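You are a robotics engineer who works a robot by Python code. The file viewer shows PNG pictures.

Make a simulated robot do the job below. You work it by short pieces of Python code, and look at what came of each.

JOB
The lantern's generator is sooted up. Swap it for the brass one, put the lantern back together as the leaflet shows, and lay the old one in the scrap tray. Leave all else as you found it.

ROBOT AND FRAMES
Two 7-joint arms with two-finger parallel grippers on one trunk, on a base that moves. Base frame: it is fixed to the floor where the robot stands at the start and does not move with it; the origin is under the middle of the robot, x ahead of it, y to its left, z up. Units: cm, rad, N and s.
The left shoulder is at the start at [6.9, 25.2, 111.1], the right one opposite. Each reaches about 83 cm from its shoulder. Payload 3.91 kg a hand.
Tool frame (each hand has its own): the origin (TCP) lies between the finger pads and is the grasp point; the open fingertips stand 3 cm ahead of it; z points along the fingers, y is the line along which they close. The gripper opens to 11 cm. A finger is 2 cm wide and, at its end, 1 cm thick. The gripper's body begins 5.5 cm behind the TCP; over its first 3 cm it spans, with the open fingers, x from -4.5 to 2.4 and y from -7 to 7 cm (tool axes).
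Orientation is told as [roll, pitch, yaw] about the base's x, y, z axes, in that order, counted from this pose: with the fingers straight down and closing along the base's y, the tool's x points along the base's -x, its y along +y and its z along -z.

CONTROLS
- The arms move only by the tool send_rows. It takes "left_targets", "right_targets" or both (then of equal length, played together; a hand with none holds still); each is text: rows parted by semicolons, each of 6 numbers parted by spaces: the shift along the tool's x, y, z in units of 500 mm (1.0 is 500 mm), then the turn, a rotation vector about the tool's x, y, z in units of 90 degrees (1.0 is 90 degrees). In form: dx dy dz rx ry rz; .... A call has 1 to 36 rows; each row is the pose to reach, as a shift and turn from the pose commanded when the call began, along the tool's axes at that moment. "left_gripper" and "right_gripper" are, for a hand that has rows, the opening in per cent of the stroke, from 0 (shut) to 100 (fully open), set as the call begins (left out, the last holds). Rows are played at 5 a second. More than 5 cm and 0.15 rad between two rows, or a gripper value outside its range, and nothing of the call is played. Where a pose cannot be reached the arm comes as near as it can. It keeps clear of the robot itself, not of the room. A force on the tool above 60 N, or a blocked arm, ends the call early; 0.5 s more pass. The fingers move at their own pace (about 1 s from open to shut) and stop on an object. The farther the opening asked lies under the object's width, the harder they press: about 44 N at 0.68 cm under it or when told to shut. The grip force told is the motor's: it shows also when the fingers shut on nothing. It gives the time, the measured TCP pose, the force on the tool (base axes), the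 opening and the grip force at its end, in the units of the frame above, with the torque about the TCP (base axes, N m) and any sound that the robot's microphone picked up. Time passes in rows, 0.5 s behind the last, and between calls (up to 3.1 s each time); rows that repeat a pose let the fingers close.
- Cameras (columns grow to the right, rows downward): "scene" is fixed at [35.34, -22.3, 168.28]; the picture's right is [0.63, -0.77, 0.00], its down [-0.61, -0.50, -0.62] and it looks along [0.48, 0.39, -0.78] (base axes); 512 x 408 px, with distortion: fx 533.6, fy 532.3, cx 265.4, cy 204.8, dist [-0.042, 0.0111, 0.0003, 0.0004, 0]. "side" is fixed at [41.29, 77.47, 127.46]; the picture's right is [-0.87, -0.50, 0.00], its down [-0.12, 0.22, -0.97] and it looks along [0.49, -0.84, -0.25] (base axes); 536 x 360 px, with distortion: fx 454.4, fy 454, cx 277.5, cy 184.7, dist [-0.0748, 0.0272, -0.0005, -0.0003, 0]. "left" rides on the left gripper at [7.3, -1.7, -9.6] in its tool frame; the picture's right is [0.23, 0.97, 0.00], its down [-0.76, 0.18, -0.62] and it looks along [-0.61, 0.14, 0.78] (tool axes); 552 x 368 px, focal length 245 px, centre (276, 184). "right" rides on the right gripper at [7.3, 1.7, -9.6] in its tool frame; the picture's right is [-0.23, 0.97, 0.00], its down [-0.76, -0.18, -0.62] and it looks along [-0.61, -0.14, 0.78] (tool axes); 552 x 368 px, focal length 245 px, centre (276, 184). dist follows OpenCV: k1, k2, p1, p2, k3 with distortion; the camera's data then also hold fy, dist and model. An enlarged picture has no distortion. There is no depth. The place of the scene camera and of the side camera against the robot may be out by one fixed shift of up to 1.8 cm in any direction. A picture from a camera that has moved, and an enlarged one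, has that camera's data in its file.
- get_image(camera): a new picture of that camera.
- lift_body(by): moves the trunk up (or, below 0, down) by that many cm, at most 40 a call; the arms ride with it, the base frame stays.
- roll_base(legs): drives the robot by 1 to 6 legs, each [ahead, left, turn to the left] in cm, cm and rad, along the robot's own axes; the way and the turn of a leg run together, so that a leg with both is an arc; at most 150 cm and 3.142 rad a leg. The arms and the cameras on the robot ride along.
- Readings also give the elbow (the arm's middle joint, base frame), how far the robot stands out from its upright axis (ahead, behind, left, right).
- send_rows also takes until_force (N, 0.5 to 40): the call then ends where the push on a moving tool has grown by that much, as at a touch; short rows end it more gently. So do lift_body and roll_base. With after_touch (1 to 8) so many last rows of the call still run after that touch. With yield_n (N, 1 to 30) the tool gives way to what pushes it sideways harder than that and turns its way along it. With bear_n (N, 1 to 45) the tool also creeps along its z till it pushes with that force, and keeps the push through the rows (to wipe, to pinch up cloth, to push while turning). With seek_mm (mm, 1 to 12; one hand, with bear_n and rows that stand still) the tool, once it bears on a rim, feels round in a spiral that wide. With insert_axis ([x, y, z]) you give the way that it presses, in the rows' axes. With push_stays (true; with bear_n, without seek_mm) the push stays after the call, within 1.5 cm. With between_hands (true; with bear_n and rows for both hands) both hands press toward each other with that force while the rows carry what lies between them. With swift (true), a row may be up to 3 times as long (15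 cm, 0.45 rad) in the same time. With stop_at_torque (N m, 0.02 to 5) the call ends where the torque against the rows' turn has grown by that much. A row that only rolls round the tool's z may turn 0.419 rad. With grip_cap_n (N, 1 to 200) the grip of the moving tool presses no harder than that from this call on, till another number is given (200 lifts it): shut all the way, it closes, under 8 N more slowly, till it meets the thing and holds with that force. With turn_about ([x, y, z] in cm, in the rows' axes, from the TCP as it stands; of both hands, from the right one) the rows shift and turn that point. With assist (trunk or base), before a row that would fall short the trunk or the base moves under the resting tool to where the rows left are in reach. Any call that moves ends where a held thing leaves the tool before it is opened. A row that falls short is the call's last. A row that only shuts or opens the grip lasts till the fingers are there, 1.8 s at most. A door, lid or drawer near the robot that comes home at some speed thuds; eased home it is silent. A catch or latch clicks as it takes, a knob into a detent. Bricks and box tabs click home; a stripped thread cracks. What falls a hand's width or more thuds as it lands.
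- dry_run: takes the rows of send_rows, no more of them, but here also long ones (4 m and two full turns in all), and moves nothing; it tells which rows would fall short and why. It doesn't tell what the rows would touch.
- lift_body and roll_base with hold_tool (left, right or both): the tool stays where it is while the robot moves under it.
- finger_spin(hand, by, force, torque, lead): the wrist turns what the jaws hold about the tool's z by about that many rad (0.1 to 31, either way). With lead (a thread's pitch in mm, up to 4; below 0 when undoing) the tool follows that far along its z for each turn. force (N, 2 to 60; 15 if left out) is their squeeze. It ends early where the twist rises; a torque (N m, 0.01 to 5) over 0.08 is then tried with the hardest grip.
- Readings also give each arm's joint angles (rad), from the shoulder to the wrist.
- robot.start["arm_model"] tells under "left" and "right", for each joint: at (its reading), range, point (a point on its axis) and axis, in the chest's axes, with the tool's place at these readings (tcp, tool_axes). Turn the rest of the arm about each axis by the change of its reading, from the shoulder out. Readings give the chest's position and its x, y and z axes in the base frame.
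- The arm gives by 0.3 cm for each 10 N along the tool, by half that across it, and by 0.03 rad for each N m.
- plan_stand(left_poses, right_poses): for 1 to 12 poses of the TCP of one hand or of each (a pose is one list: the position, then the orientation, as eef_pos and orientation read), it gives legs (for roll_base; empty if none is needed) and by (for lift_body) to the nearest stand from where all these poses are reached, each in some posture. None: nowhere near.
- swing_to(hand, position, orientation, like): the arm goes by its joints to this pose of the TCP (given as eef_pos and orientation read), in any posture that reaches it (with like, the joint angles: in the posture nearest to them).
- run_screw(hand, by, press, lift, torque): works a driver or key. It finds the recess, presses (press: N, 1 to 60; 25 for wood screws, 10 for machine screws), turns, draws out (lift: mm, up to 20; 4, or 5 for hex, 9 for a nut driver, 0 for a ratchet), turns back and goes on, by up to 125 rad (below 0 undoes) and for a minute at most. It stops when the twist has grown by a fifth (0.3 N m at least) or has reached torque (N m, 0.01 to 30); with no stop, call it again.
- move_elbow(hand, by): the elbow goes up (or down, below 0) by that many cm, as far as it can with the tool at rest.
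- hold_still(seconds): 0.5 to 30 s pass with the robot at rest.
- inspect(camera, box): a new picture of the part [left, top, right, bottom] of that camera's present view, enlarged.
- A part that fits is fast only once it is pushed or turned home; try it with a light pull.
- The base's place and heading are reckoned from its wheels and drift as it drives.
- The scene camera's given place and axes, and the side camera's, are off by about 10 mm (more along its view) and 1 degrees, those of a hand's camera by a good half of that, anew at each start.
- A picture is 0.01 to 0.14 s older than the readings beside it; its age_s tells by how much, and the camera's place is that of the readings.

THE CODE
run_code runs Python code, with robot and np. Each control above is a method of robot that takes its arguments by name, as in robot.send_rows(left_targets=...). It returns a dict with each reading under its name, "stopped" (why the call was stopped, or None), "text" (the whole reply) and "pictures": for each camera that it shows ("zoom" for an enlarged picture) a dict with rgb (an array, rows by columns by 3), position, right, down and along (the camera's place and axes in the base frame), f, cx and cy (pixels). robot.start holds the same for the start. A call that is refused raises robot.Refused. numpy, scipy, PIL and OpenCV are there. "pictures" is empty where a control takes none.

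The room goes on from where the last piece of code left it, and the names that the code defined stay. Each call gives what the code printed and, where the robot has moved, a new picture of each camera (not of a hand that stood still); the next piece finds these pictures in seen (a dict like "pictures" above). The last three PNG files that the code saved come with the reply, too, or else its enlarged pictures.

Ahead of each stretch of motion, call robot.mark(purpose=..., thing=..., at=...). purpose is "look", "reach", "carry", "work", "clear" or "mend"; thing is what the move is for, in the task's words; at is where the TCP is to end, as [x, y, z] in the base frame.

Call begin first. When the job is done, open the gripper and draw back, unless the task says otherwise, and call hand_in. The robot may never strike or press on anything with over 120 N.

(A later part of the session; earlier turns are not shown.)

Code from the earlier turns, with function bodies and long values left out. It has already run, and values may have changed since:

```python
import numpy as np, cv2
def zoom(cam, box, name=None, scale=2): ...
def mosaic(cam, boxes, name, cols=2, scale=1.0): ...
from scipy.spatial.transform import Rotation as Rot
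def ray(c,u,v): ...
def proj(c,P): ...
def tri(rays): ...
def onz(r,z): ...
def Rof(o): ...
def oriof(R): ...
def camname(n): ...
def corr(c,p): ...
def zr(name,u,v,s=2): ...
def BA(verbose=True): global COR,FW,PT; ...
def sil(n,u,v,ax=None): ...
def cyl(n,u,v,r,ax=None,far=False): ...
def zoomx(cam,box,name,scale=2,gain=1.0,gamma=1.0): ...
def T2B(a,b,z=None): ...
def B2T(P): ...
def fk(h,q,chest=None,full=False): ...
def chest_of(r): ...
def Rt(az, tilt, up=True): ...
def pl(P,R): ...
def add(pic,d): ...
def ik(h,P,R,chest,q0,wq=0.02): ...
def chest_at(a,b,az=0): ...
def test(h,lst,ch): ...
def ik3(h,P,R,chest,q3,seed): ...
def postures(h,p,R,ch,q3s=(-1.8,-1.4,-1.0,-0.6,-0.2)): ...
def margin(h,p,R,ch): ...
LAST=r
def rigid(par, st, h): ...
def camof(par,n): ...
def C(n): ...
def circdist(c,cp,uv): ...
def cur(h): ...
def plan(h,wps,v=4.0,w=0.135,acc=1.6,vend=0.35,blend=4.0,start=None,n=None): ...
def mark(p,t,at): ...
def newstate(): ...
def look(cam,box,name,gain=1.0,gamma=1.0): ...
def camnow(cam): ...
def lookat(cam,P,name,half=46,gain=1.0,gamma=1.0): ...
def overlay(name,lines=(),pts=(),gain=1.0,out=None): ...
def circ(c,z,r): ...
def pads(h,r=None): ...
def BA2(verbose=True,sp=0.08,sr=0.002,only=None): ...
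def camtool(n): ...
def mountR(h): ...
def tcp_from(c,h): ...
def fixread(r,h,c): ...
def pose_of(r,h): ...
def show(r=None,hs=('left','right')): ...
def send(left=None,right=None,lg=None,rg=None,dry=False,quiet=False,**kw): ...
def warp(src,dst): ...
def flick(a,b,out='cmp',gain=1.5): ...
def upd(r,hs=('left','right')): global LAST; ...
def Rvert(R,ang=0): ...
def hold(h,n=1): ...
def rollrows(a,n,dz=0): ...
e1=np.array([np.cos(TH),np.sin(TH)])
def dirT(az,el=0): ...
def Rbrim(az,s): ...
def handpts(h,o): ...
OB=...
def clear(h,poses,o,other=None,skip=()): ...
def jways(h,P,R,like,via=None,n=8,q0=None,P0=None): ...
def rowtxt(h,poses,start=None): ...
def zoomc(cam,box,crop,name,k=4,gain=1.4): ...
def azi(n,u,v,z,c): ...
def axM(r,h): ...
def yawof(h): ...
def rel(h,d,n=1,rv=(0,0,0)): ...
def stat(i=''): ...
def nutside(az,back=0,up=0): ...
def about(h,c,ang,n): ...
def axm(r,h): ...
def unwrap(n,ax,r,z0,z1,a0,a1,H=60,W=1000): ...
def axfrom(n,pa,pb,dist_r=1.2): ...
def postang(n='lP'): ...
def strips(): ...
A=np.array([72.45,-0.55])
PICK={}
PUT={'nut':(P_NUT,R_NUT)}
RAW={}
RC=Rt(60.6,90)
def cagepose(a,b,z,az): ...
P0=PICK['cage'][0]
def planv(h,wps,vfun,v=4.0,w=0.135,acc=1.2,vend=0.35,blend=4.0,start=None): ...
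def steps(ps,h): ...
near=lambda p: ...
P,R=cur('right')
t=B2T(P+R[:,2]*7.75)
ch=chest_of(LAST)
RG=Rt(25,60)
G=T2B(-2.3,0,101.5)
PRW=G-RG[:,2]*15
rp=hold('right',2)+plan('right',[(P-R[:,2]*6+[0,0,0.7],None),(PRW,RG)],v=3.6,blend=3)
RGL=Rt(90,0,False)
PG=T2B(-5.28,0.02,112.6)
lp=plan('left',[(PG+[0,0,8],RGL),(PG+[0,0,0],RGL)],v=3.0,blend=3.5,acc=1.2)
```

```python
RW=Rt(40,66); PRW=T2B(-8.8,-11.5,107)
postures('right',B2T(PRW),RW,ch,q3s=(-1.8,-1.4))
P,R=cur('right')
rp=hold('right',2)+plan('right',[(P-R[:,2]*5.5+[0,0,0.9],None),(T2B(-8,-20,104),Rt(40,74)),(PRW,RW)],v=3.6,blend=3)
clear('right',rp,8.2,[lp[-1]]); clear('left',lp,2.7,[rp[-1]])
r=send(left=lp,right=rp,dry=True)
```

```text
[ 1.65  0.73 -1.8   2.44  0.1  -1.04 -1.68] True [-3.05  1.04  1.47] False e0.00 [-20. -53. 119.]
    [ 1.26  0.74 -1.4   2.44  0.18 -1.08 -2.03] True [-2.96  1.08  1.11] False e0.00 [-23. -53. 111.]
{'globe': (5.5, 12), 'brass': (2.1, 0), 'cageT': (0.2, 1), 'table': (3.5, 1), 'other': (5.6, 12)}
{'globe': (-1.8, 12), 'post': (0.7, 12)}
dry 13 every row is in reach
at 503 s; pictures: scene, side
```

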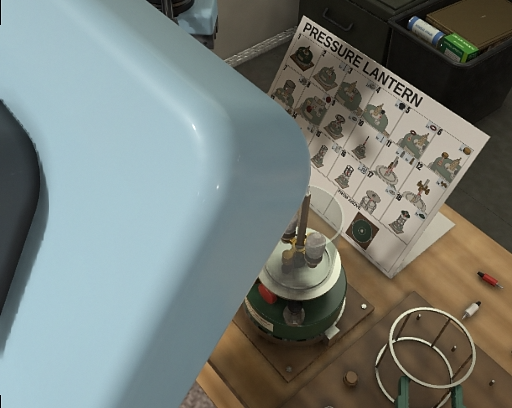

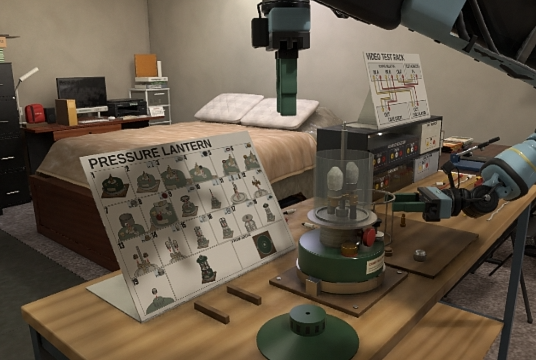

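```python
RW=Rt(48,70); PRW=T2B(-7.3,-13,107)
P,R=cur('right')
rp=hold('right',3)+plan('right',[(P-R[:,2]*5.5+[0,0,0.9],None),(T2B(-7.5,-21,104),Rt(44,76)),(PRW,RW)],v=3.6,blend=3)
clear('right',rp,8.2,[lp[-1]])
mark('clear','cage',PRW)
send(right=rp,rg=75)
PG=T2B(-5.28,0.02,112.7)
mark('reach','glass globe',PG)
lp=plan('left',[(PG+[0,0,8.5],RGL),(PG,RGL)],v=3.0,blend=3.5,acc=1.0)
clear('left',lp,2.7,[cur('right')])
send(left=lp,lg=22)
look('side',[310,110,410,177],'sdGl1',gain=1.5)
look('left',[166,70,406,250],'lGl1',gain=1.4)
overlay('lGl1',pads('left')+[circ(A,111.4,5.45),circ(A,111.4,5.1),circ(A,100.1,5.02)],[np.r_[A,117.5]],gain=1.4,out='o1')
lookat('right',np.r_[A,105],'rGl1',half=130,gain=1.5)
```

```text
{'globe': (5.9, 12), 'brass': (2.1, 0), 'cageT': (0.2, 2), 'table': (3.5, 2)}
t 506.6 stopped: None chest [23.83, -0.62, 124.34] base [23.78, -0.1, -0.16]
right T [ -7.41 -13.05 107.29] B [ 63.07 -12.27 107.29] z [0.733, 0.59, -0.34] y [0.625, -0.781, -0.007] F [0.1, -0.3, 0.0] M [0.0, 0.01, 0.0] open 8.2 grip 0.2 q [ 1.87  0.8  -2.06  2.38 -0.13 -0.73 -1.44]
{'globe': (-1.7, 13), 'post': (0.8, 13)}
t 509.8 stopped: None chest [23.88, -0.69, 124.42] base [23.78, -0.11, -0.16]
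left T [ -5.47  -0.07 112.72] B [ 67.05   0.23 112.72] z [0.003, 0.002, -1.0] y [-0.987, 0.162, -0.003] F [-0.1, -0.1, 0.0] M [0.0, -0.01, -0.01] open 2.4 grip 0.0 q [ 2.23  0.42 -1.88  1.79 -1.2   1.38 -0.29]
at 510 s; pictures: scene, right, left, side, lGl1.png, o1.png, rGl1.png
```

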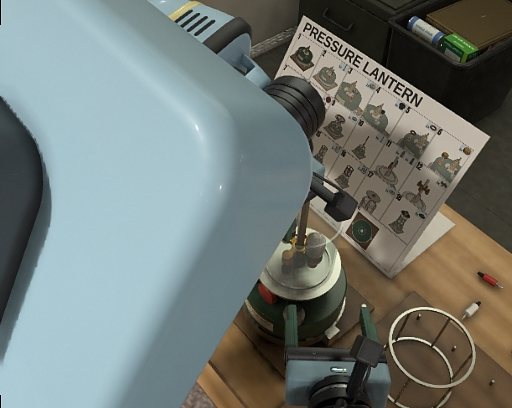

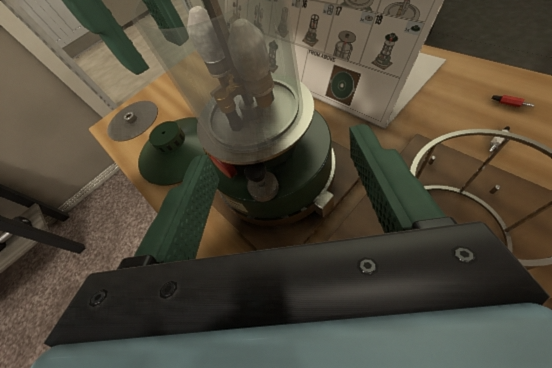

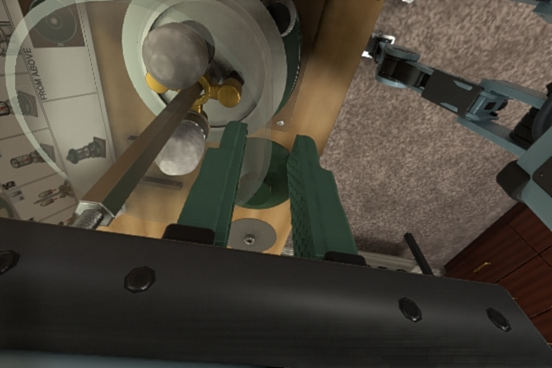

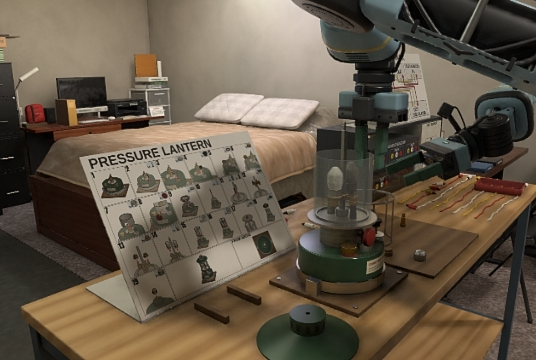

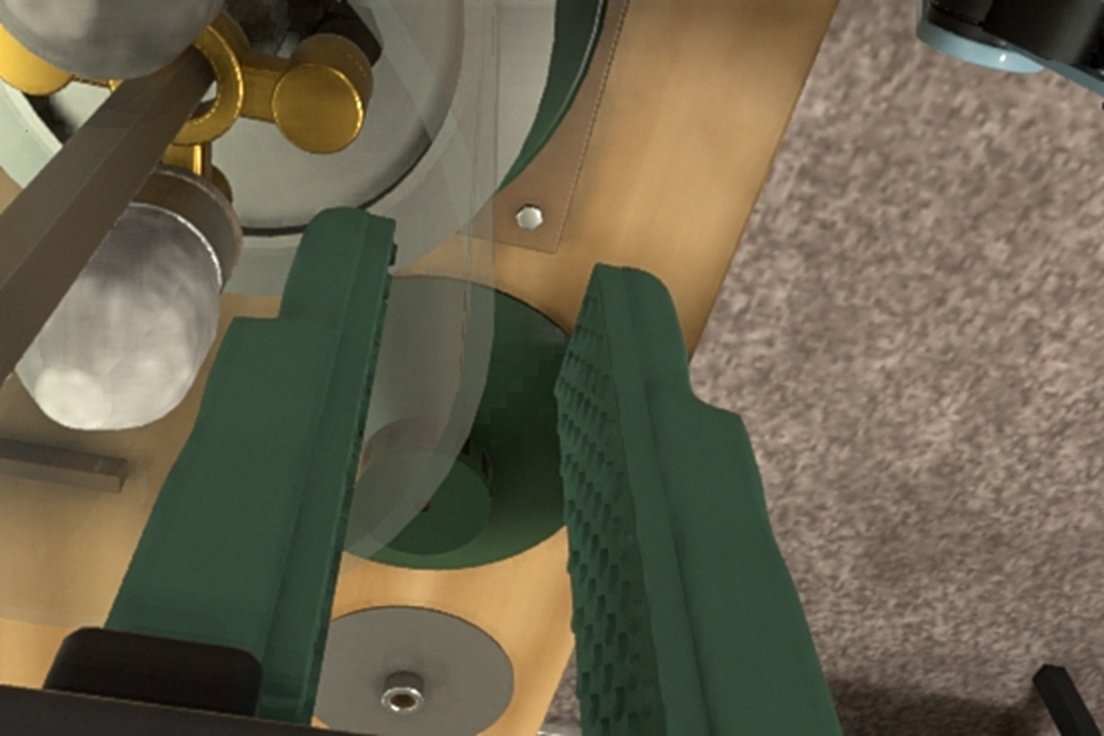

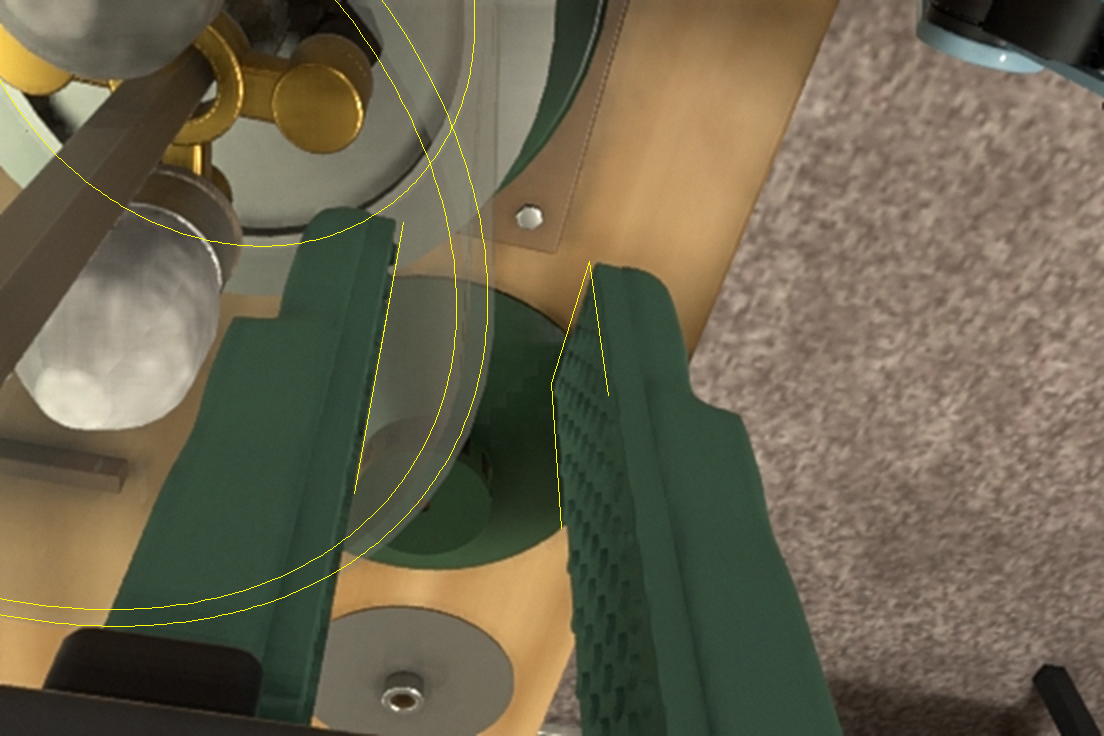

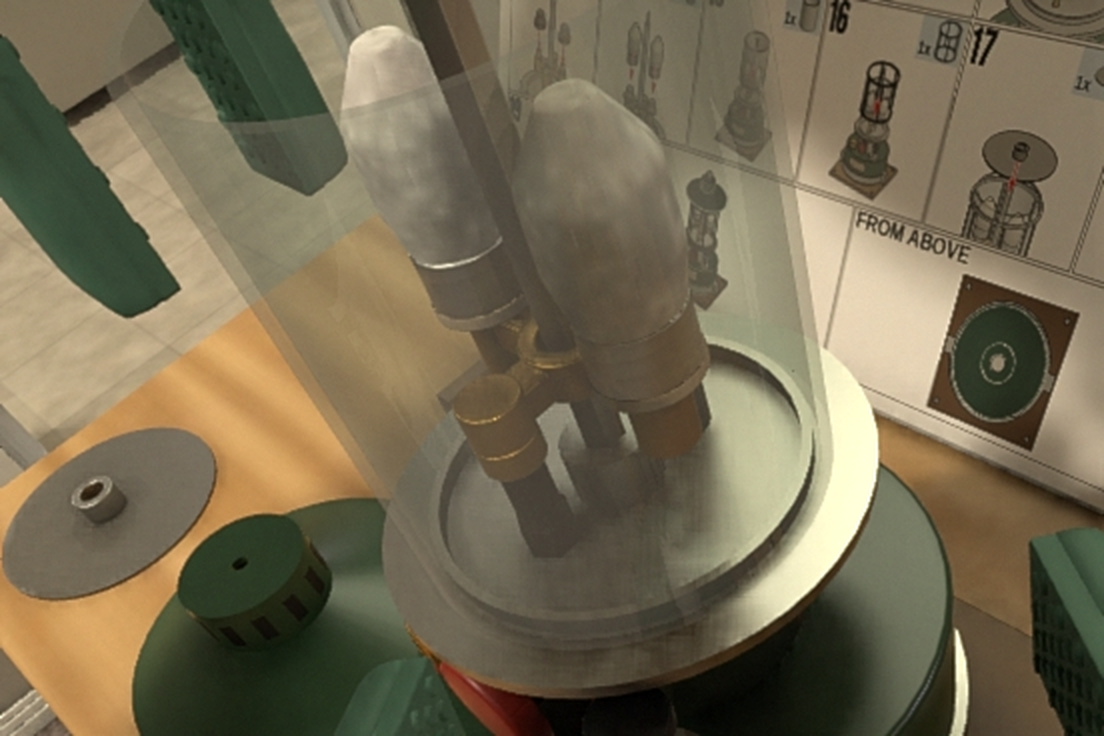

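```python
mark('reach','glass globe',cur('left')[0]+e1.tolist().__class__([0,0,0]) if False else cur('left')[0])
row='0 %.5f 0 0 0 0'%(-0.15/50)
upd(robot.send_rows(left_targets='; '.join([row]*4),left_gripper=1,grip_cap_n=30)); show(hs=['left'])
look('side',[310,110,410,177],'sdGl2',gain=1.5)
look('left',[0,0,330,220],'lGl2',gain=1.4)
lookat('right',np.r_[A,105],'rGl2',half=130,gain=1.5)
```

```text
t 510.8 stopped: None chest [23.87, -0.69, 124.42] base [23.78, -0.1, -0.16]
left T [ -5.25  -0.02 112.51] B [ 67.28   0.24 112.51] z [0.003, 0.002, -1.0] y [-0.987, 0.161, -0.003] F [0.7, 0.0, 1.3] M [0.03, 0.01, 0.02] open 0.14 grip 39.4 q [ 2.23  0.42 -1.88  1.79 -1.2   1.38 -0.3 ]
['left_mean force: [0.12, 0.02, 0.01]', 'right_mean force: [-0.26, -0.1, -0.04]']
at 511 s; pictures: scene, left, side, sdGl2.png, lGl2.png, rGl2.png
```

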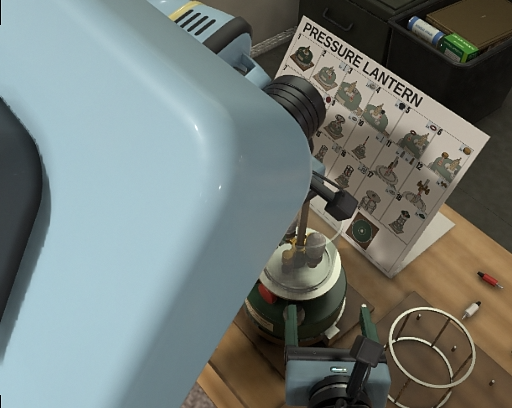

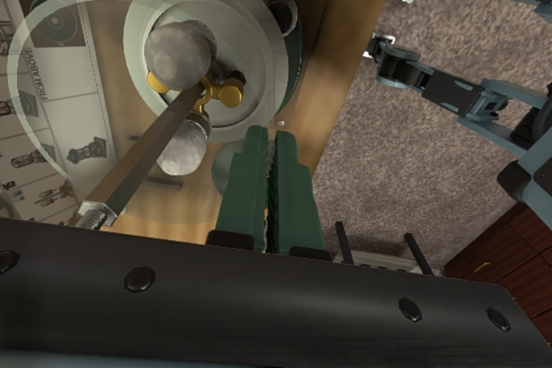

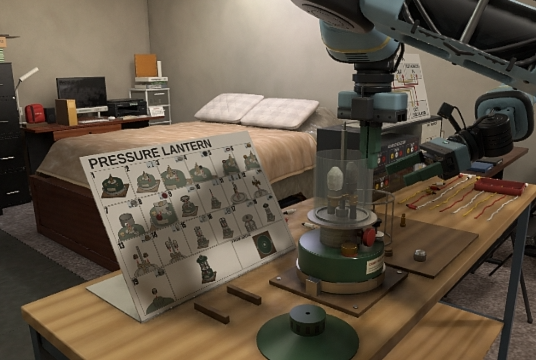

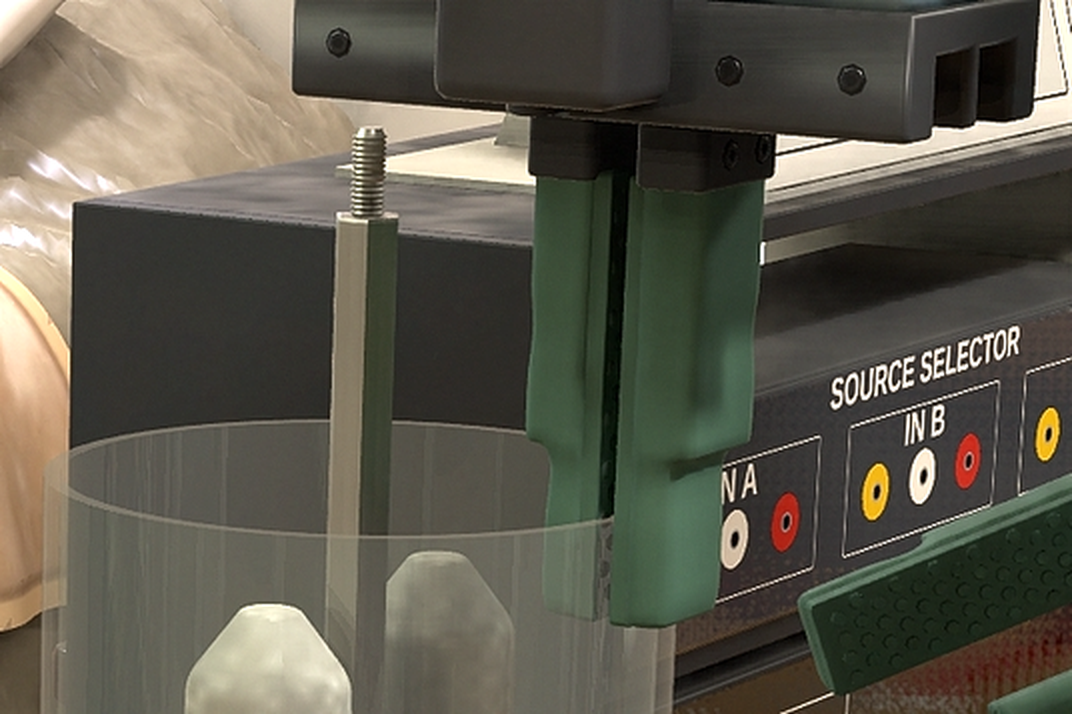

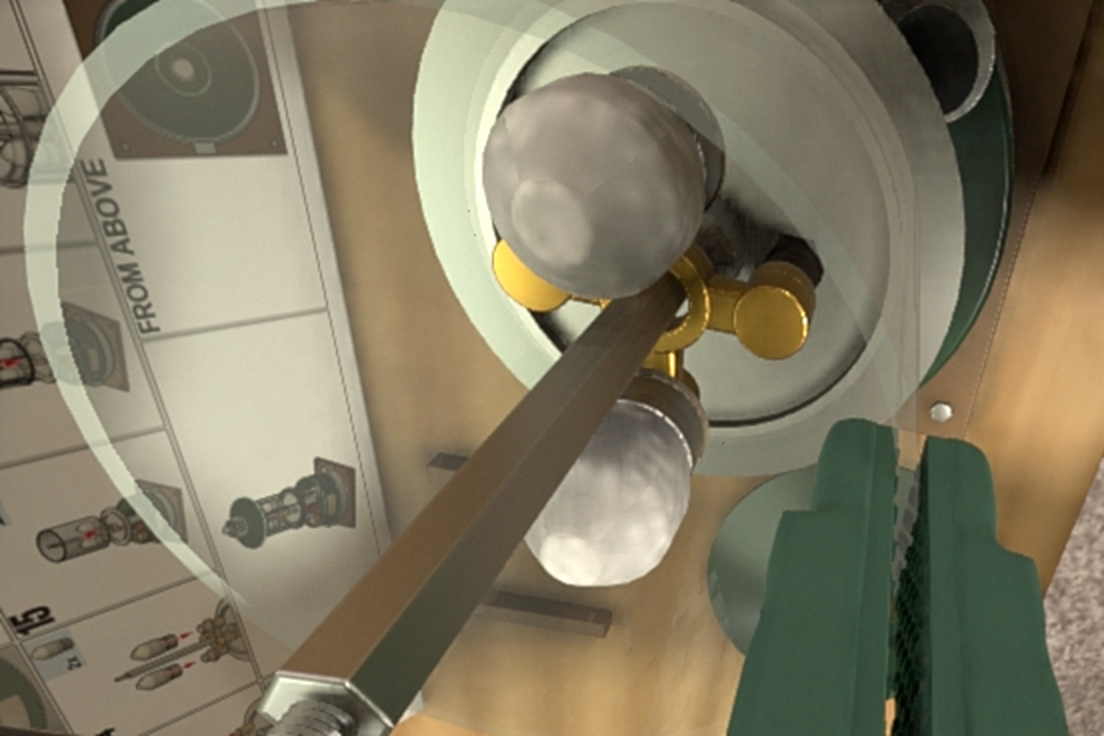

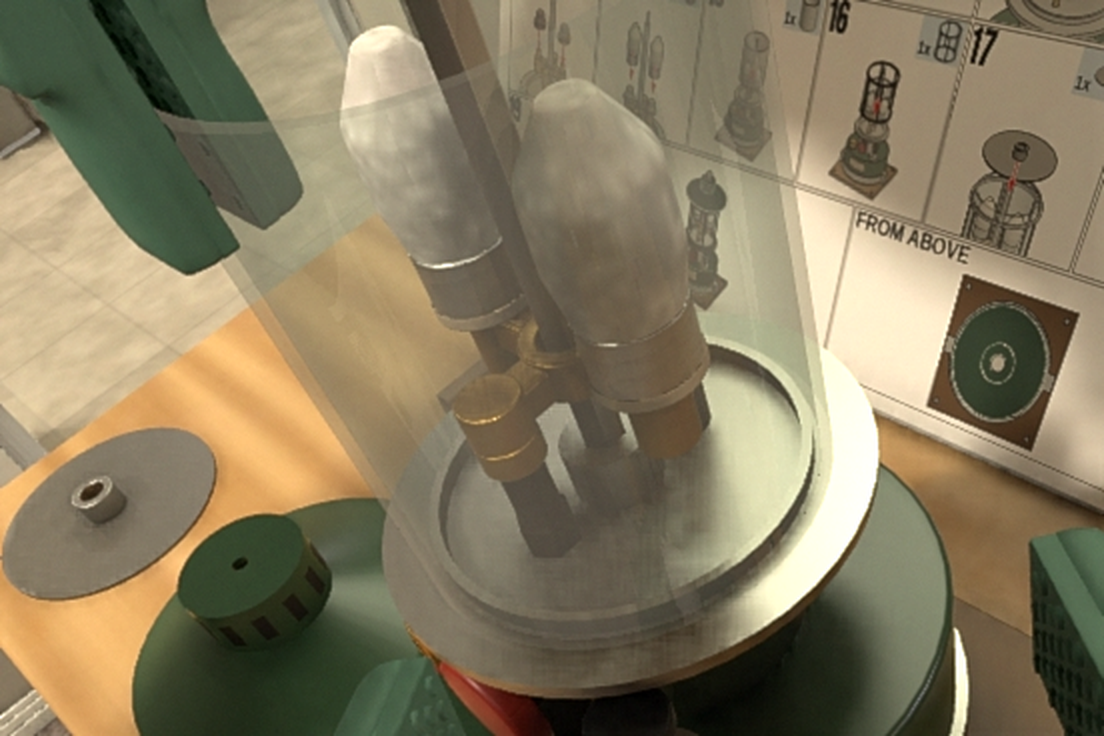

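```python
PICK['globe']=cur('left'); RAW['globe']=(LAST['left_eef_pos'],LAST['left_orientation']); print(RAW['globe'])
mark('carry','glass globe',cur('left')[0]+[0,0,20.5])
rows='; '.join(rel('left',[0,0,z]) for z in (0.2,0.6,1.1,1.6,2.0))
upd(robot.send_rows(left_targets=rows)); show(hs=['left'])
look('side',[295,135,395,235],'sdGl3',gain=1.5)
overlay('sdGl3',[circ(A,113.4,5.45),circ(A,101.6,5.45)],gain=1.5,out='o2')
look('left',[0,0,330,220],'lGl3',gain=1.4)
lookat('right',np.r_[A,105],'rGl3',half=130,gain=1.5)
```

```text
([67.277, 0.243, 112.51], [-0.004, -0.003, 1.407])
t 512.2 stopped: None chest [23.89, -0.59, 124.3] base [23.78, -0.11, -0.16]
left T [ -5.12  -0.01 114.71] B [ 67.41   0.24 114.71] z [-0.001, -0.0, -1.0] y [-0.987, 0.161, 0.001] F [-0.2, 0.3, -1.7] M [-0.01, 0.15, -0.02] open 0.11 grip 26.6 q [ 2.26  0.41 -1.87  1.76 -1.16  1.41 -0.32]
at 512 s; pictures: scene, left, side, o2.png, lGl3.png, rGl3.png
```

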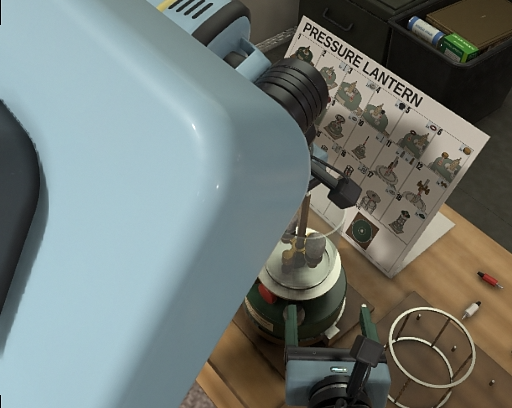

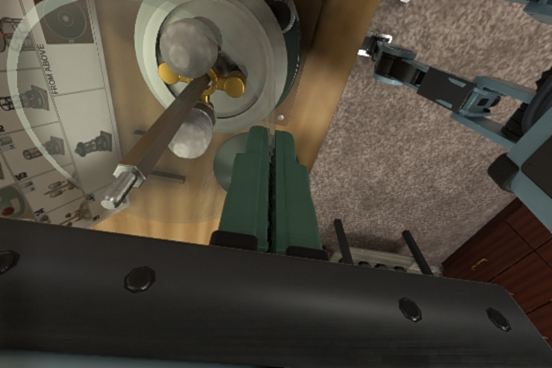

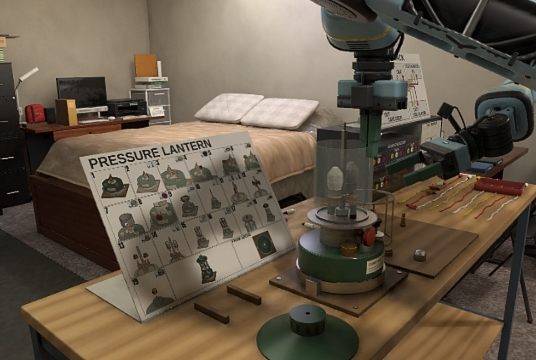

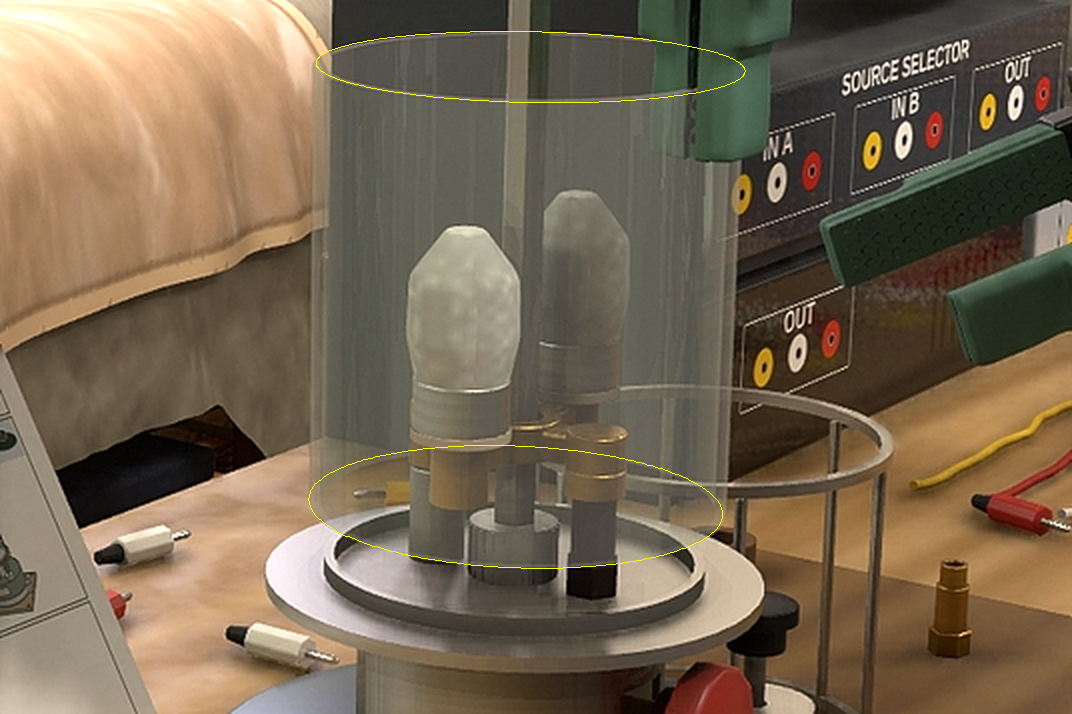

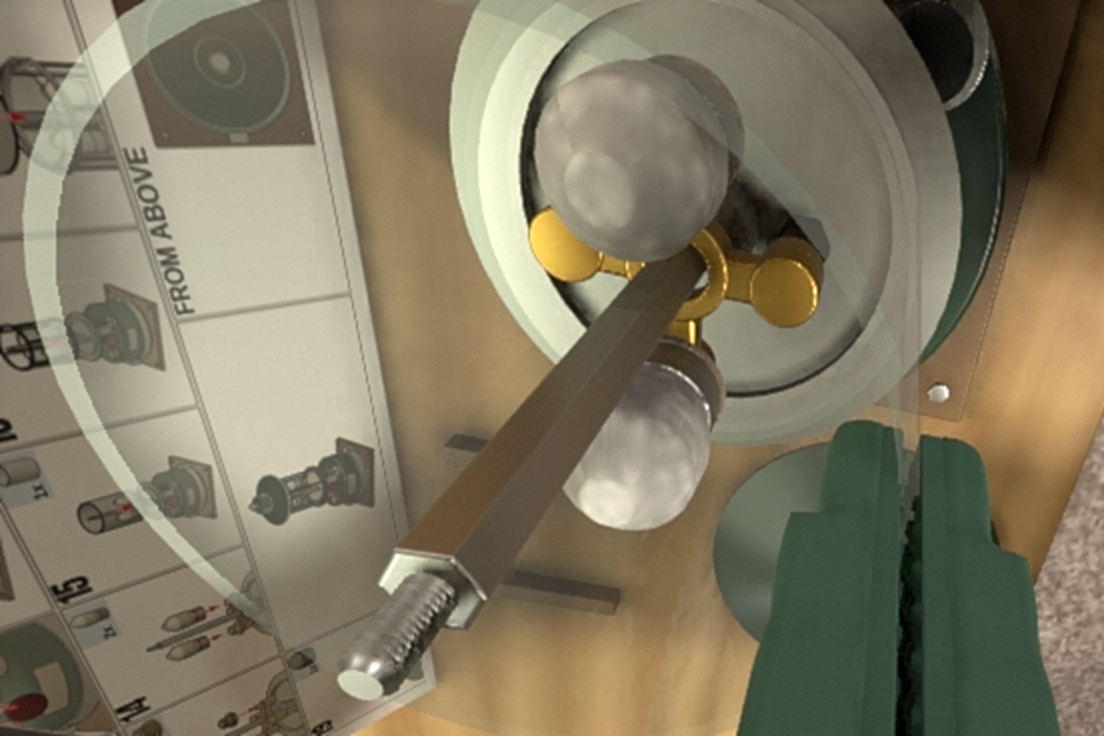

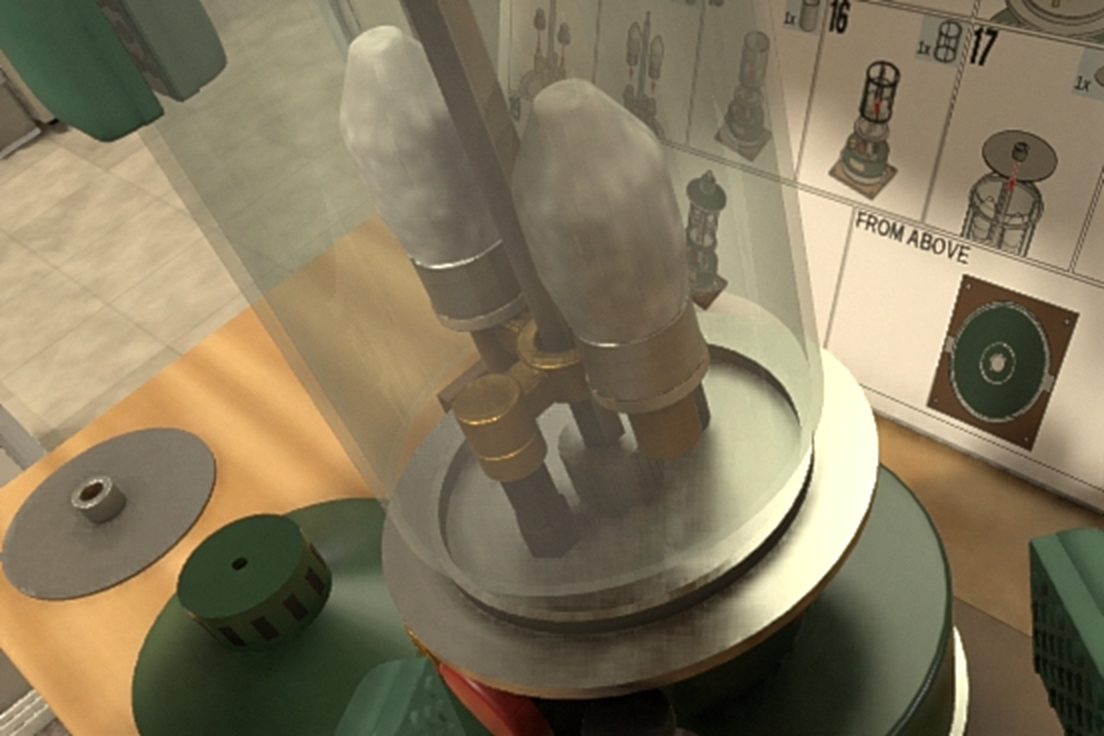

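```python
P,R=cur('left'); P0=PICK['globe'][0]; Pl=np.r_[(P[:2]+P0[:2])/2,P0[2]+21.0]
PGT=T2B(7-5.25,36.3,99.0)
near=lambda p:np.hypot(*(p[:2]-P0[:2]))<1.5
lp=planv('left',[(Pl,RGL),(T2B(0,27,131),RGL),(T2B(1.75,36.3,112),RGL),(PGT+[0,0,1.0],RGL)],lambda p:2.0 if near(p) and p[2]<123 else 9,v=3.6,blend=[3,9,5],acc=1.0)
steps(lp,'left')
for p,R in lp:
    c=B2T(p)+[5.25,0,0]; print('r %.1f bottom %.1f'%(np.hypot(c[0],c[1]),c[2]-13),end=' | ')
r=send(left=lp,dry=True)
if 'every row' in r['text']:
    OB.pop('globe',None)
    mark('carry','glass globe',PGT)
    send(left=lp)
    if not LAST['stopped']:
        upd(robot.send_rows(left_targets=rel('left',[0,0,-1.8],9),until_force=2.5)); show(hs=['left'])
    look('left',[0,0,330,220],'lGl4',gain=1.4)
    look('side',[60,200,300,360],'sdTable',gain=1.2)
```

```text
27 rows [0.8, 1.7, 2.0, 2.0, 2.0, 2.7, 3.3, 3.5, 3.3, 3.6, 3.6, 3.6, 3.5, 3.6, 3.6, 3.5, 3.6, 3.5, 3.6, 3.6, 3.5, 3.5, 2.9, 2.4, 1.9, 1.2, 0.7]
r 0.1 bottom 102.5 | r 0.1 bottom 104.2 | r 0.1 bottom 106.2 | r 0.1 bottom 108.2 | r 0.1 bottom 110.2 | r 0.1 bottom 112.9 | r 0.1 bottom 116.2 | r 0.7 bottom 119.7 | r 4.0 bottom 120.1 | r 7.6 bottom 119.8 | r 11.2 bottom 119.5 | r 14.7 bottom 119.2 | r 18.2 bottom 118.9 | r 21.7 bottom 118.3 | r 25.0 bottom 117.0 | r 27.8 bottom 114.9 | r 30.2 bottom 112.2 | r 31.9 bottom 109.2 | r 33.5 bottom 106.0 | r 35.1 bottom 102.8 | r 36.3 bottom 99.4 | r 36.9 bottom 96.0 | r 37.0 bottom 93.1 | r 37.0 bottom 90.7 | r 37.0 bottom 88.9 | r 37.0 bottom 87.7 | r 37.0 bottom 87.0 | dry 27 every row is in reach
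t 518.1 stopped: None chest [23.79, -0.63, 124.56] base [23.78, -0.11, -0.16]
left T [  1.48  36.34 100.09] B [ 79.73  35.07 100.09] z [-0.002, 0.004, -1.0] y [-0.987, 0.16, 0.002] F [0.0, -0.3, -2.1] M [0.01, 0.14, 0.01] open 0.11 grip 26.7 q [ 1.96  1.06 -1.97  1.48 -1.46  1.33 -1.18]
t 520.0 stopped: stopped in row 7 (left hand): the force on the tool changed by as much as was asked; the commanded pose now lies on the row's line, as far along as the tool got chest [23.81, -0.63, 124.54] base [23.78, -0.11, -0.16]
left T [ 1.59 36.32 99.08] B [79.82 35.03 99.08] z [-0.0, 0.001, -1.0] y [-0.987, 0.159, 0.0] F [-0.8, -0.3, -1.8] M [0.02, 0.12, 0.03] open 0.11 grip 26.8 q [ 1.96  1.04 -2.01  1.47 -1.45  1.3  -1.18]
["stopped in row 7 (left hand): the force on the tool changed by as much as was asked; the commanded pose now lies on the row's line, as far along as the tool got"]
at 520 s; pictures: scene, left, side, lGl4.png, sdTable.png
```

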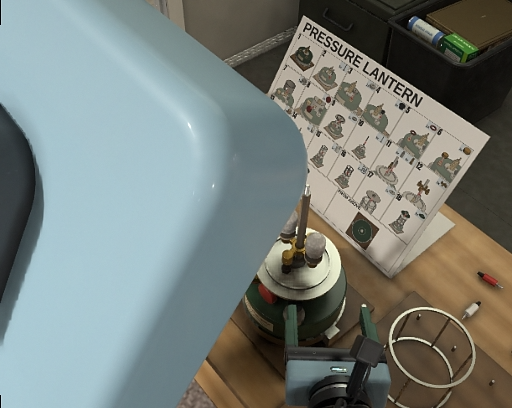

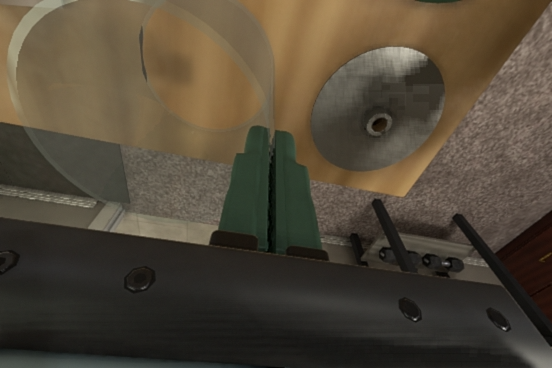

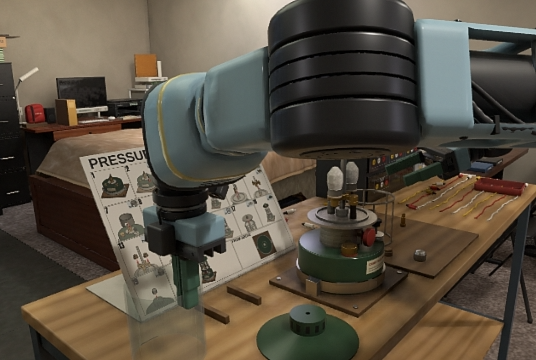

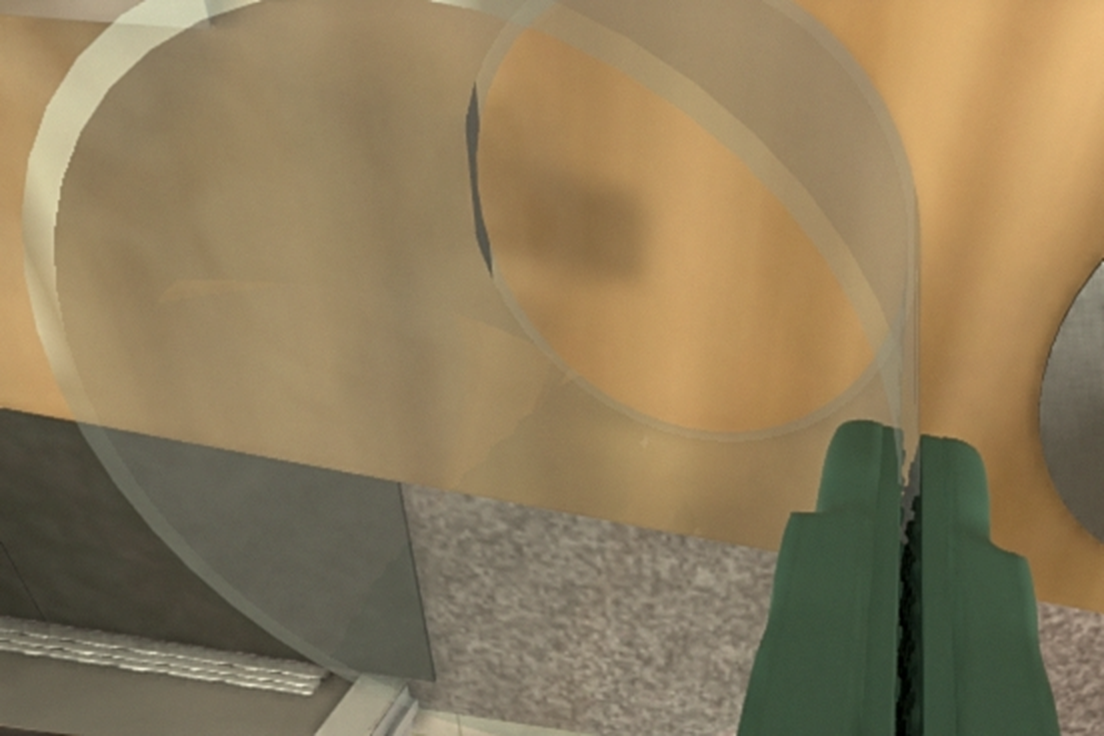

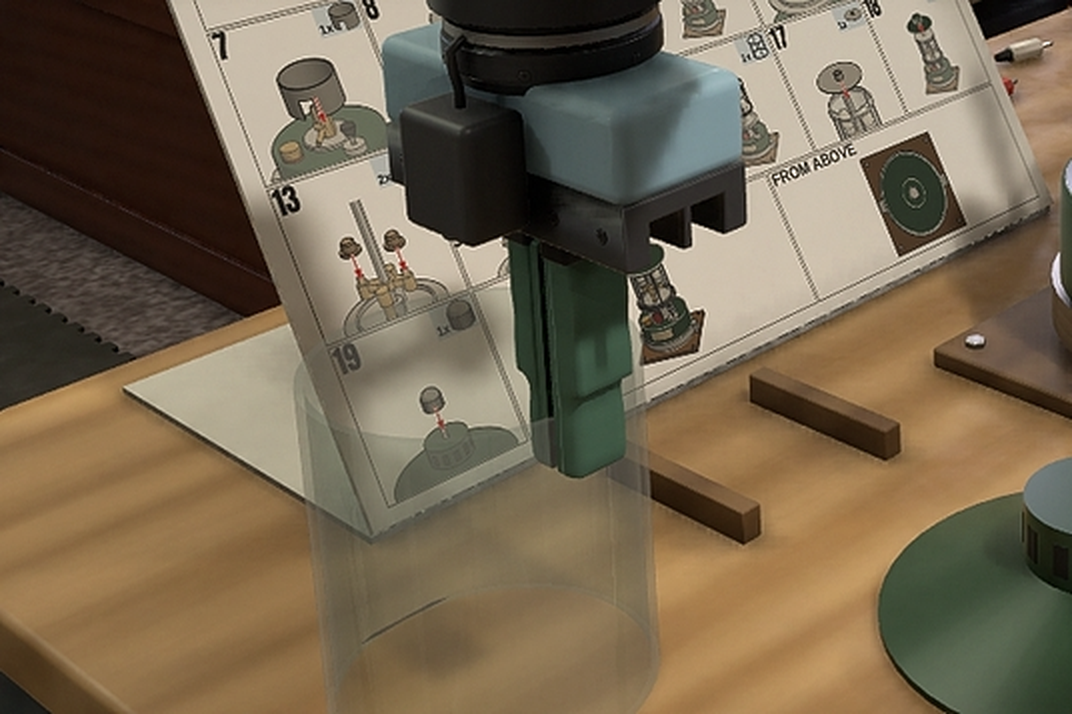

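```python
PUT['globe']=cur('left'); RAW['globeput']=(LAST['left_eef_pos'],LAST['left_orientation'])
t=B2T(cur('left')[0]); OB['globeT']=(t[0]+5.25,t[1],5.45,86,97.8)
am=robot.start['arm_model']['left']; print({k:(v if k!='joints' else None) for k,v in am.items()})
try:
    for j in am['joints']: print(j)
except Exception as e: print(am)
ch=chest_of(LAST)
for tl in (70,78):
  for p in ([0,12,106],[0,2,103.6],[0,2,111]):
    print(tl,p); postures('left',np.array(p,float),Rt(-90,tl),ch,q3s=(-1.8,-1.4))
lookat('right',np.r_[A,103.5],'rBur0',half=70,gain=1.5)
look('side',[310,160,380,230],'sdBur0',gain=1.6)
lookat('scene',np.r_[A,103.5],'scBur0',half=45,gain=1.0)
```

```text
{'at': [2.48465, 0.54768, -1.47498, 1.47917, -1.23691, 1.89944, -2.13628], 'range': [[-1.15192, 2.96706], [-0.40143, 2.56563], [-2.56563, 2.56563], [0.03491, 2.51327], [-2.86234, 2.86234], [-2.00713, 2.00713], [-3.00197, 3.00197]], 'point': [[2.0, 18.2, 0.0], [2.0, 25.2, 0.0], [7.21, 30.4, 6.75], [20.08, 39.98, 23.9], [24.39, 33.92, 30.99], [30.4, 17.23, 42.04], [33.07, 17.23, 37.23]], 'axis': [[0.0, -1.0, 0.0], [-0.7918, 0.0, 0.6107], [-0.5214, -0.5207, -0.676], [0.8186, -0.0816, -0.5685], [-0.2875, 0.7987, -0.5286], [0.738, 0.5365, 0.4092], [-0.485, 0.0, 0.8745]], 'slides': [False, False, False, False, False, False, False], 'tcp': [39.61, 17.23, 25.42], 'tool_axes': [[-0.8745, -0.0009, -0.485], [-0.0007, 1.0, -0.0005], [0.485, 0.0, -0.8745]]}
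{'at': [2.48465, 0.54768, -1.47498, 1.47917, -1.23691, 1.89944, -2.13628], 'range': [[-1.15192, 2.96706], [-0.40143, 2.56563], [-2.56563, 2.56563], [0.03491, 2.51327], [-2.86234, 2.86234], [-2.00713, 2.00713], [-3.00197, 3.00197]], 'point': [[2.0, 18.2, 0.0], [2.0, 25.2, 0.0], [7.21, 30.4, 6.75], [20.08, 39.98, 23.9], [24.39, 33.92, 30.99], [30.4, 17.23, 42.04], [33.07, 17.23, 37.23]], 'axis': [[0.0, -1.0, 0.0], [-0.7918, 0.0, 0.6107], [-0.5214, -0.5207, -0.676], [0.8186, -0.0816, -0.5685], [-0.2875, 0.7987, -0.5286], [0.738, 0.5365, 0.4092], [-0.485, 0.0, 0.8745]], 'slides': [False, False, False, False, False, False, False], 'tcp': [39.61, 17.23, 25.42], 'tool_axes': [[-0.8745, -0.0009, -0.485], [-0.0007, 1.0, -0.0005], [0.485, 0.0, -0.8745]]}
70 [0, 12, 106]
    [ 1.7   1.01 -1.8   1.59 -0.27  0.92 -1.69] True [ 2.87 -0.92  1.45] False e0.00 [-26.  44. 122.]
    [ 1.42  1.01 -1.4   1.59 -0.52  0.98 -1.5 ] True [ 2.62 -0.98  1.64] True e0.00 [-27.  44. 117.]
70 [0, 2, 103.6]
    [ 1.65  0.82 -1.8   1.64 -0.28  0.68 -1.65] True [ 2.86 -0.68  1.49] True e0.00 [-21.  40. 120.]
    [ 1.37  0.83 -1.4   1.64 -0.67  0.78 -1.38] True [ 2.47 -0.78  1.76] True e0.00 [-23.  40. 115.]
70 [0, 2, 111]
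    [ 1.81  0.86 -1.8   1.71 -0.31  0.7  -1.49] True [ 2.83 -0.7   1.66] True e0.00 [-22.  41. 124.]
    [ 1.52  0.86 -1.4   1.71 -0.66  0.79 -1.22] True [ 2.48 -0.79  1.92] True e0.00 [-23.  41. 118.]
78 [0, 12, 106]
    [ 1.65  1.   -1.8   1.55 -0.09  0.96 -1.85] True [ 3.05 -0.96  1.29] False e0.00 [-26.  44. 121.]
    [ 1.37  1.   -1.4   1.55 -0.35  1.   -1.66] True [ 2.79 -1.    1.48] True e0.00 [-27.  44. 116.]
78 [0, 2, 103.6]
    [ 1.6   0.82 -1.8   1.6  -0.06  0.73 -1.88] True [ 3.08 -0.73  1.26] False e0.00 [-22.  40. 119.]
    [ 1.32  0.82 -1.4   1.6  -0.45  0.78 -1.59] True [ 2.69 -0.78  1.55] True e0.00 [-24.  40. 113.]
78 [0, 2, 111]
    [ 1.75  0.86 -1.8   1.69 -0.09  0.71 -1.71] True [ 3.06 -0.71  1.43] False e0.00 [-22.  41. 123.]
    [ 1.47  0.87 -1.4   1.69 -0.46  0.77 -1.42] True [ 2.68 -0.77  1.72] True e0.00 [-23.  41. 117.]
at 520 s; pictures: rBur0.png, sdBur0.png, scBur0.png
```

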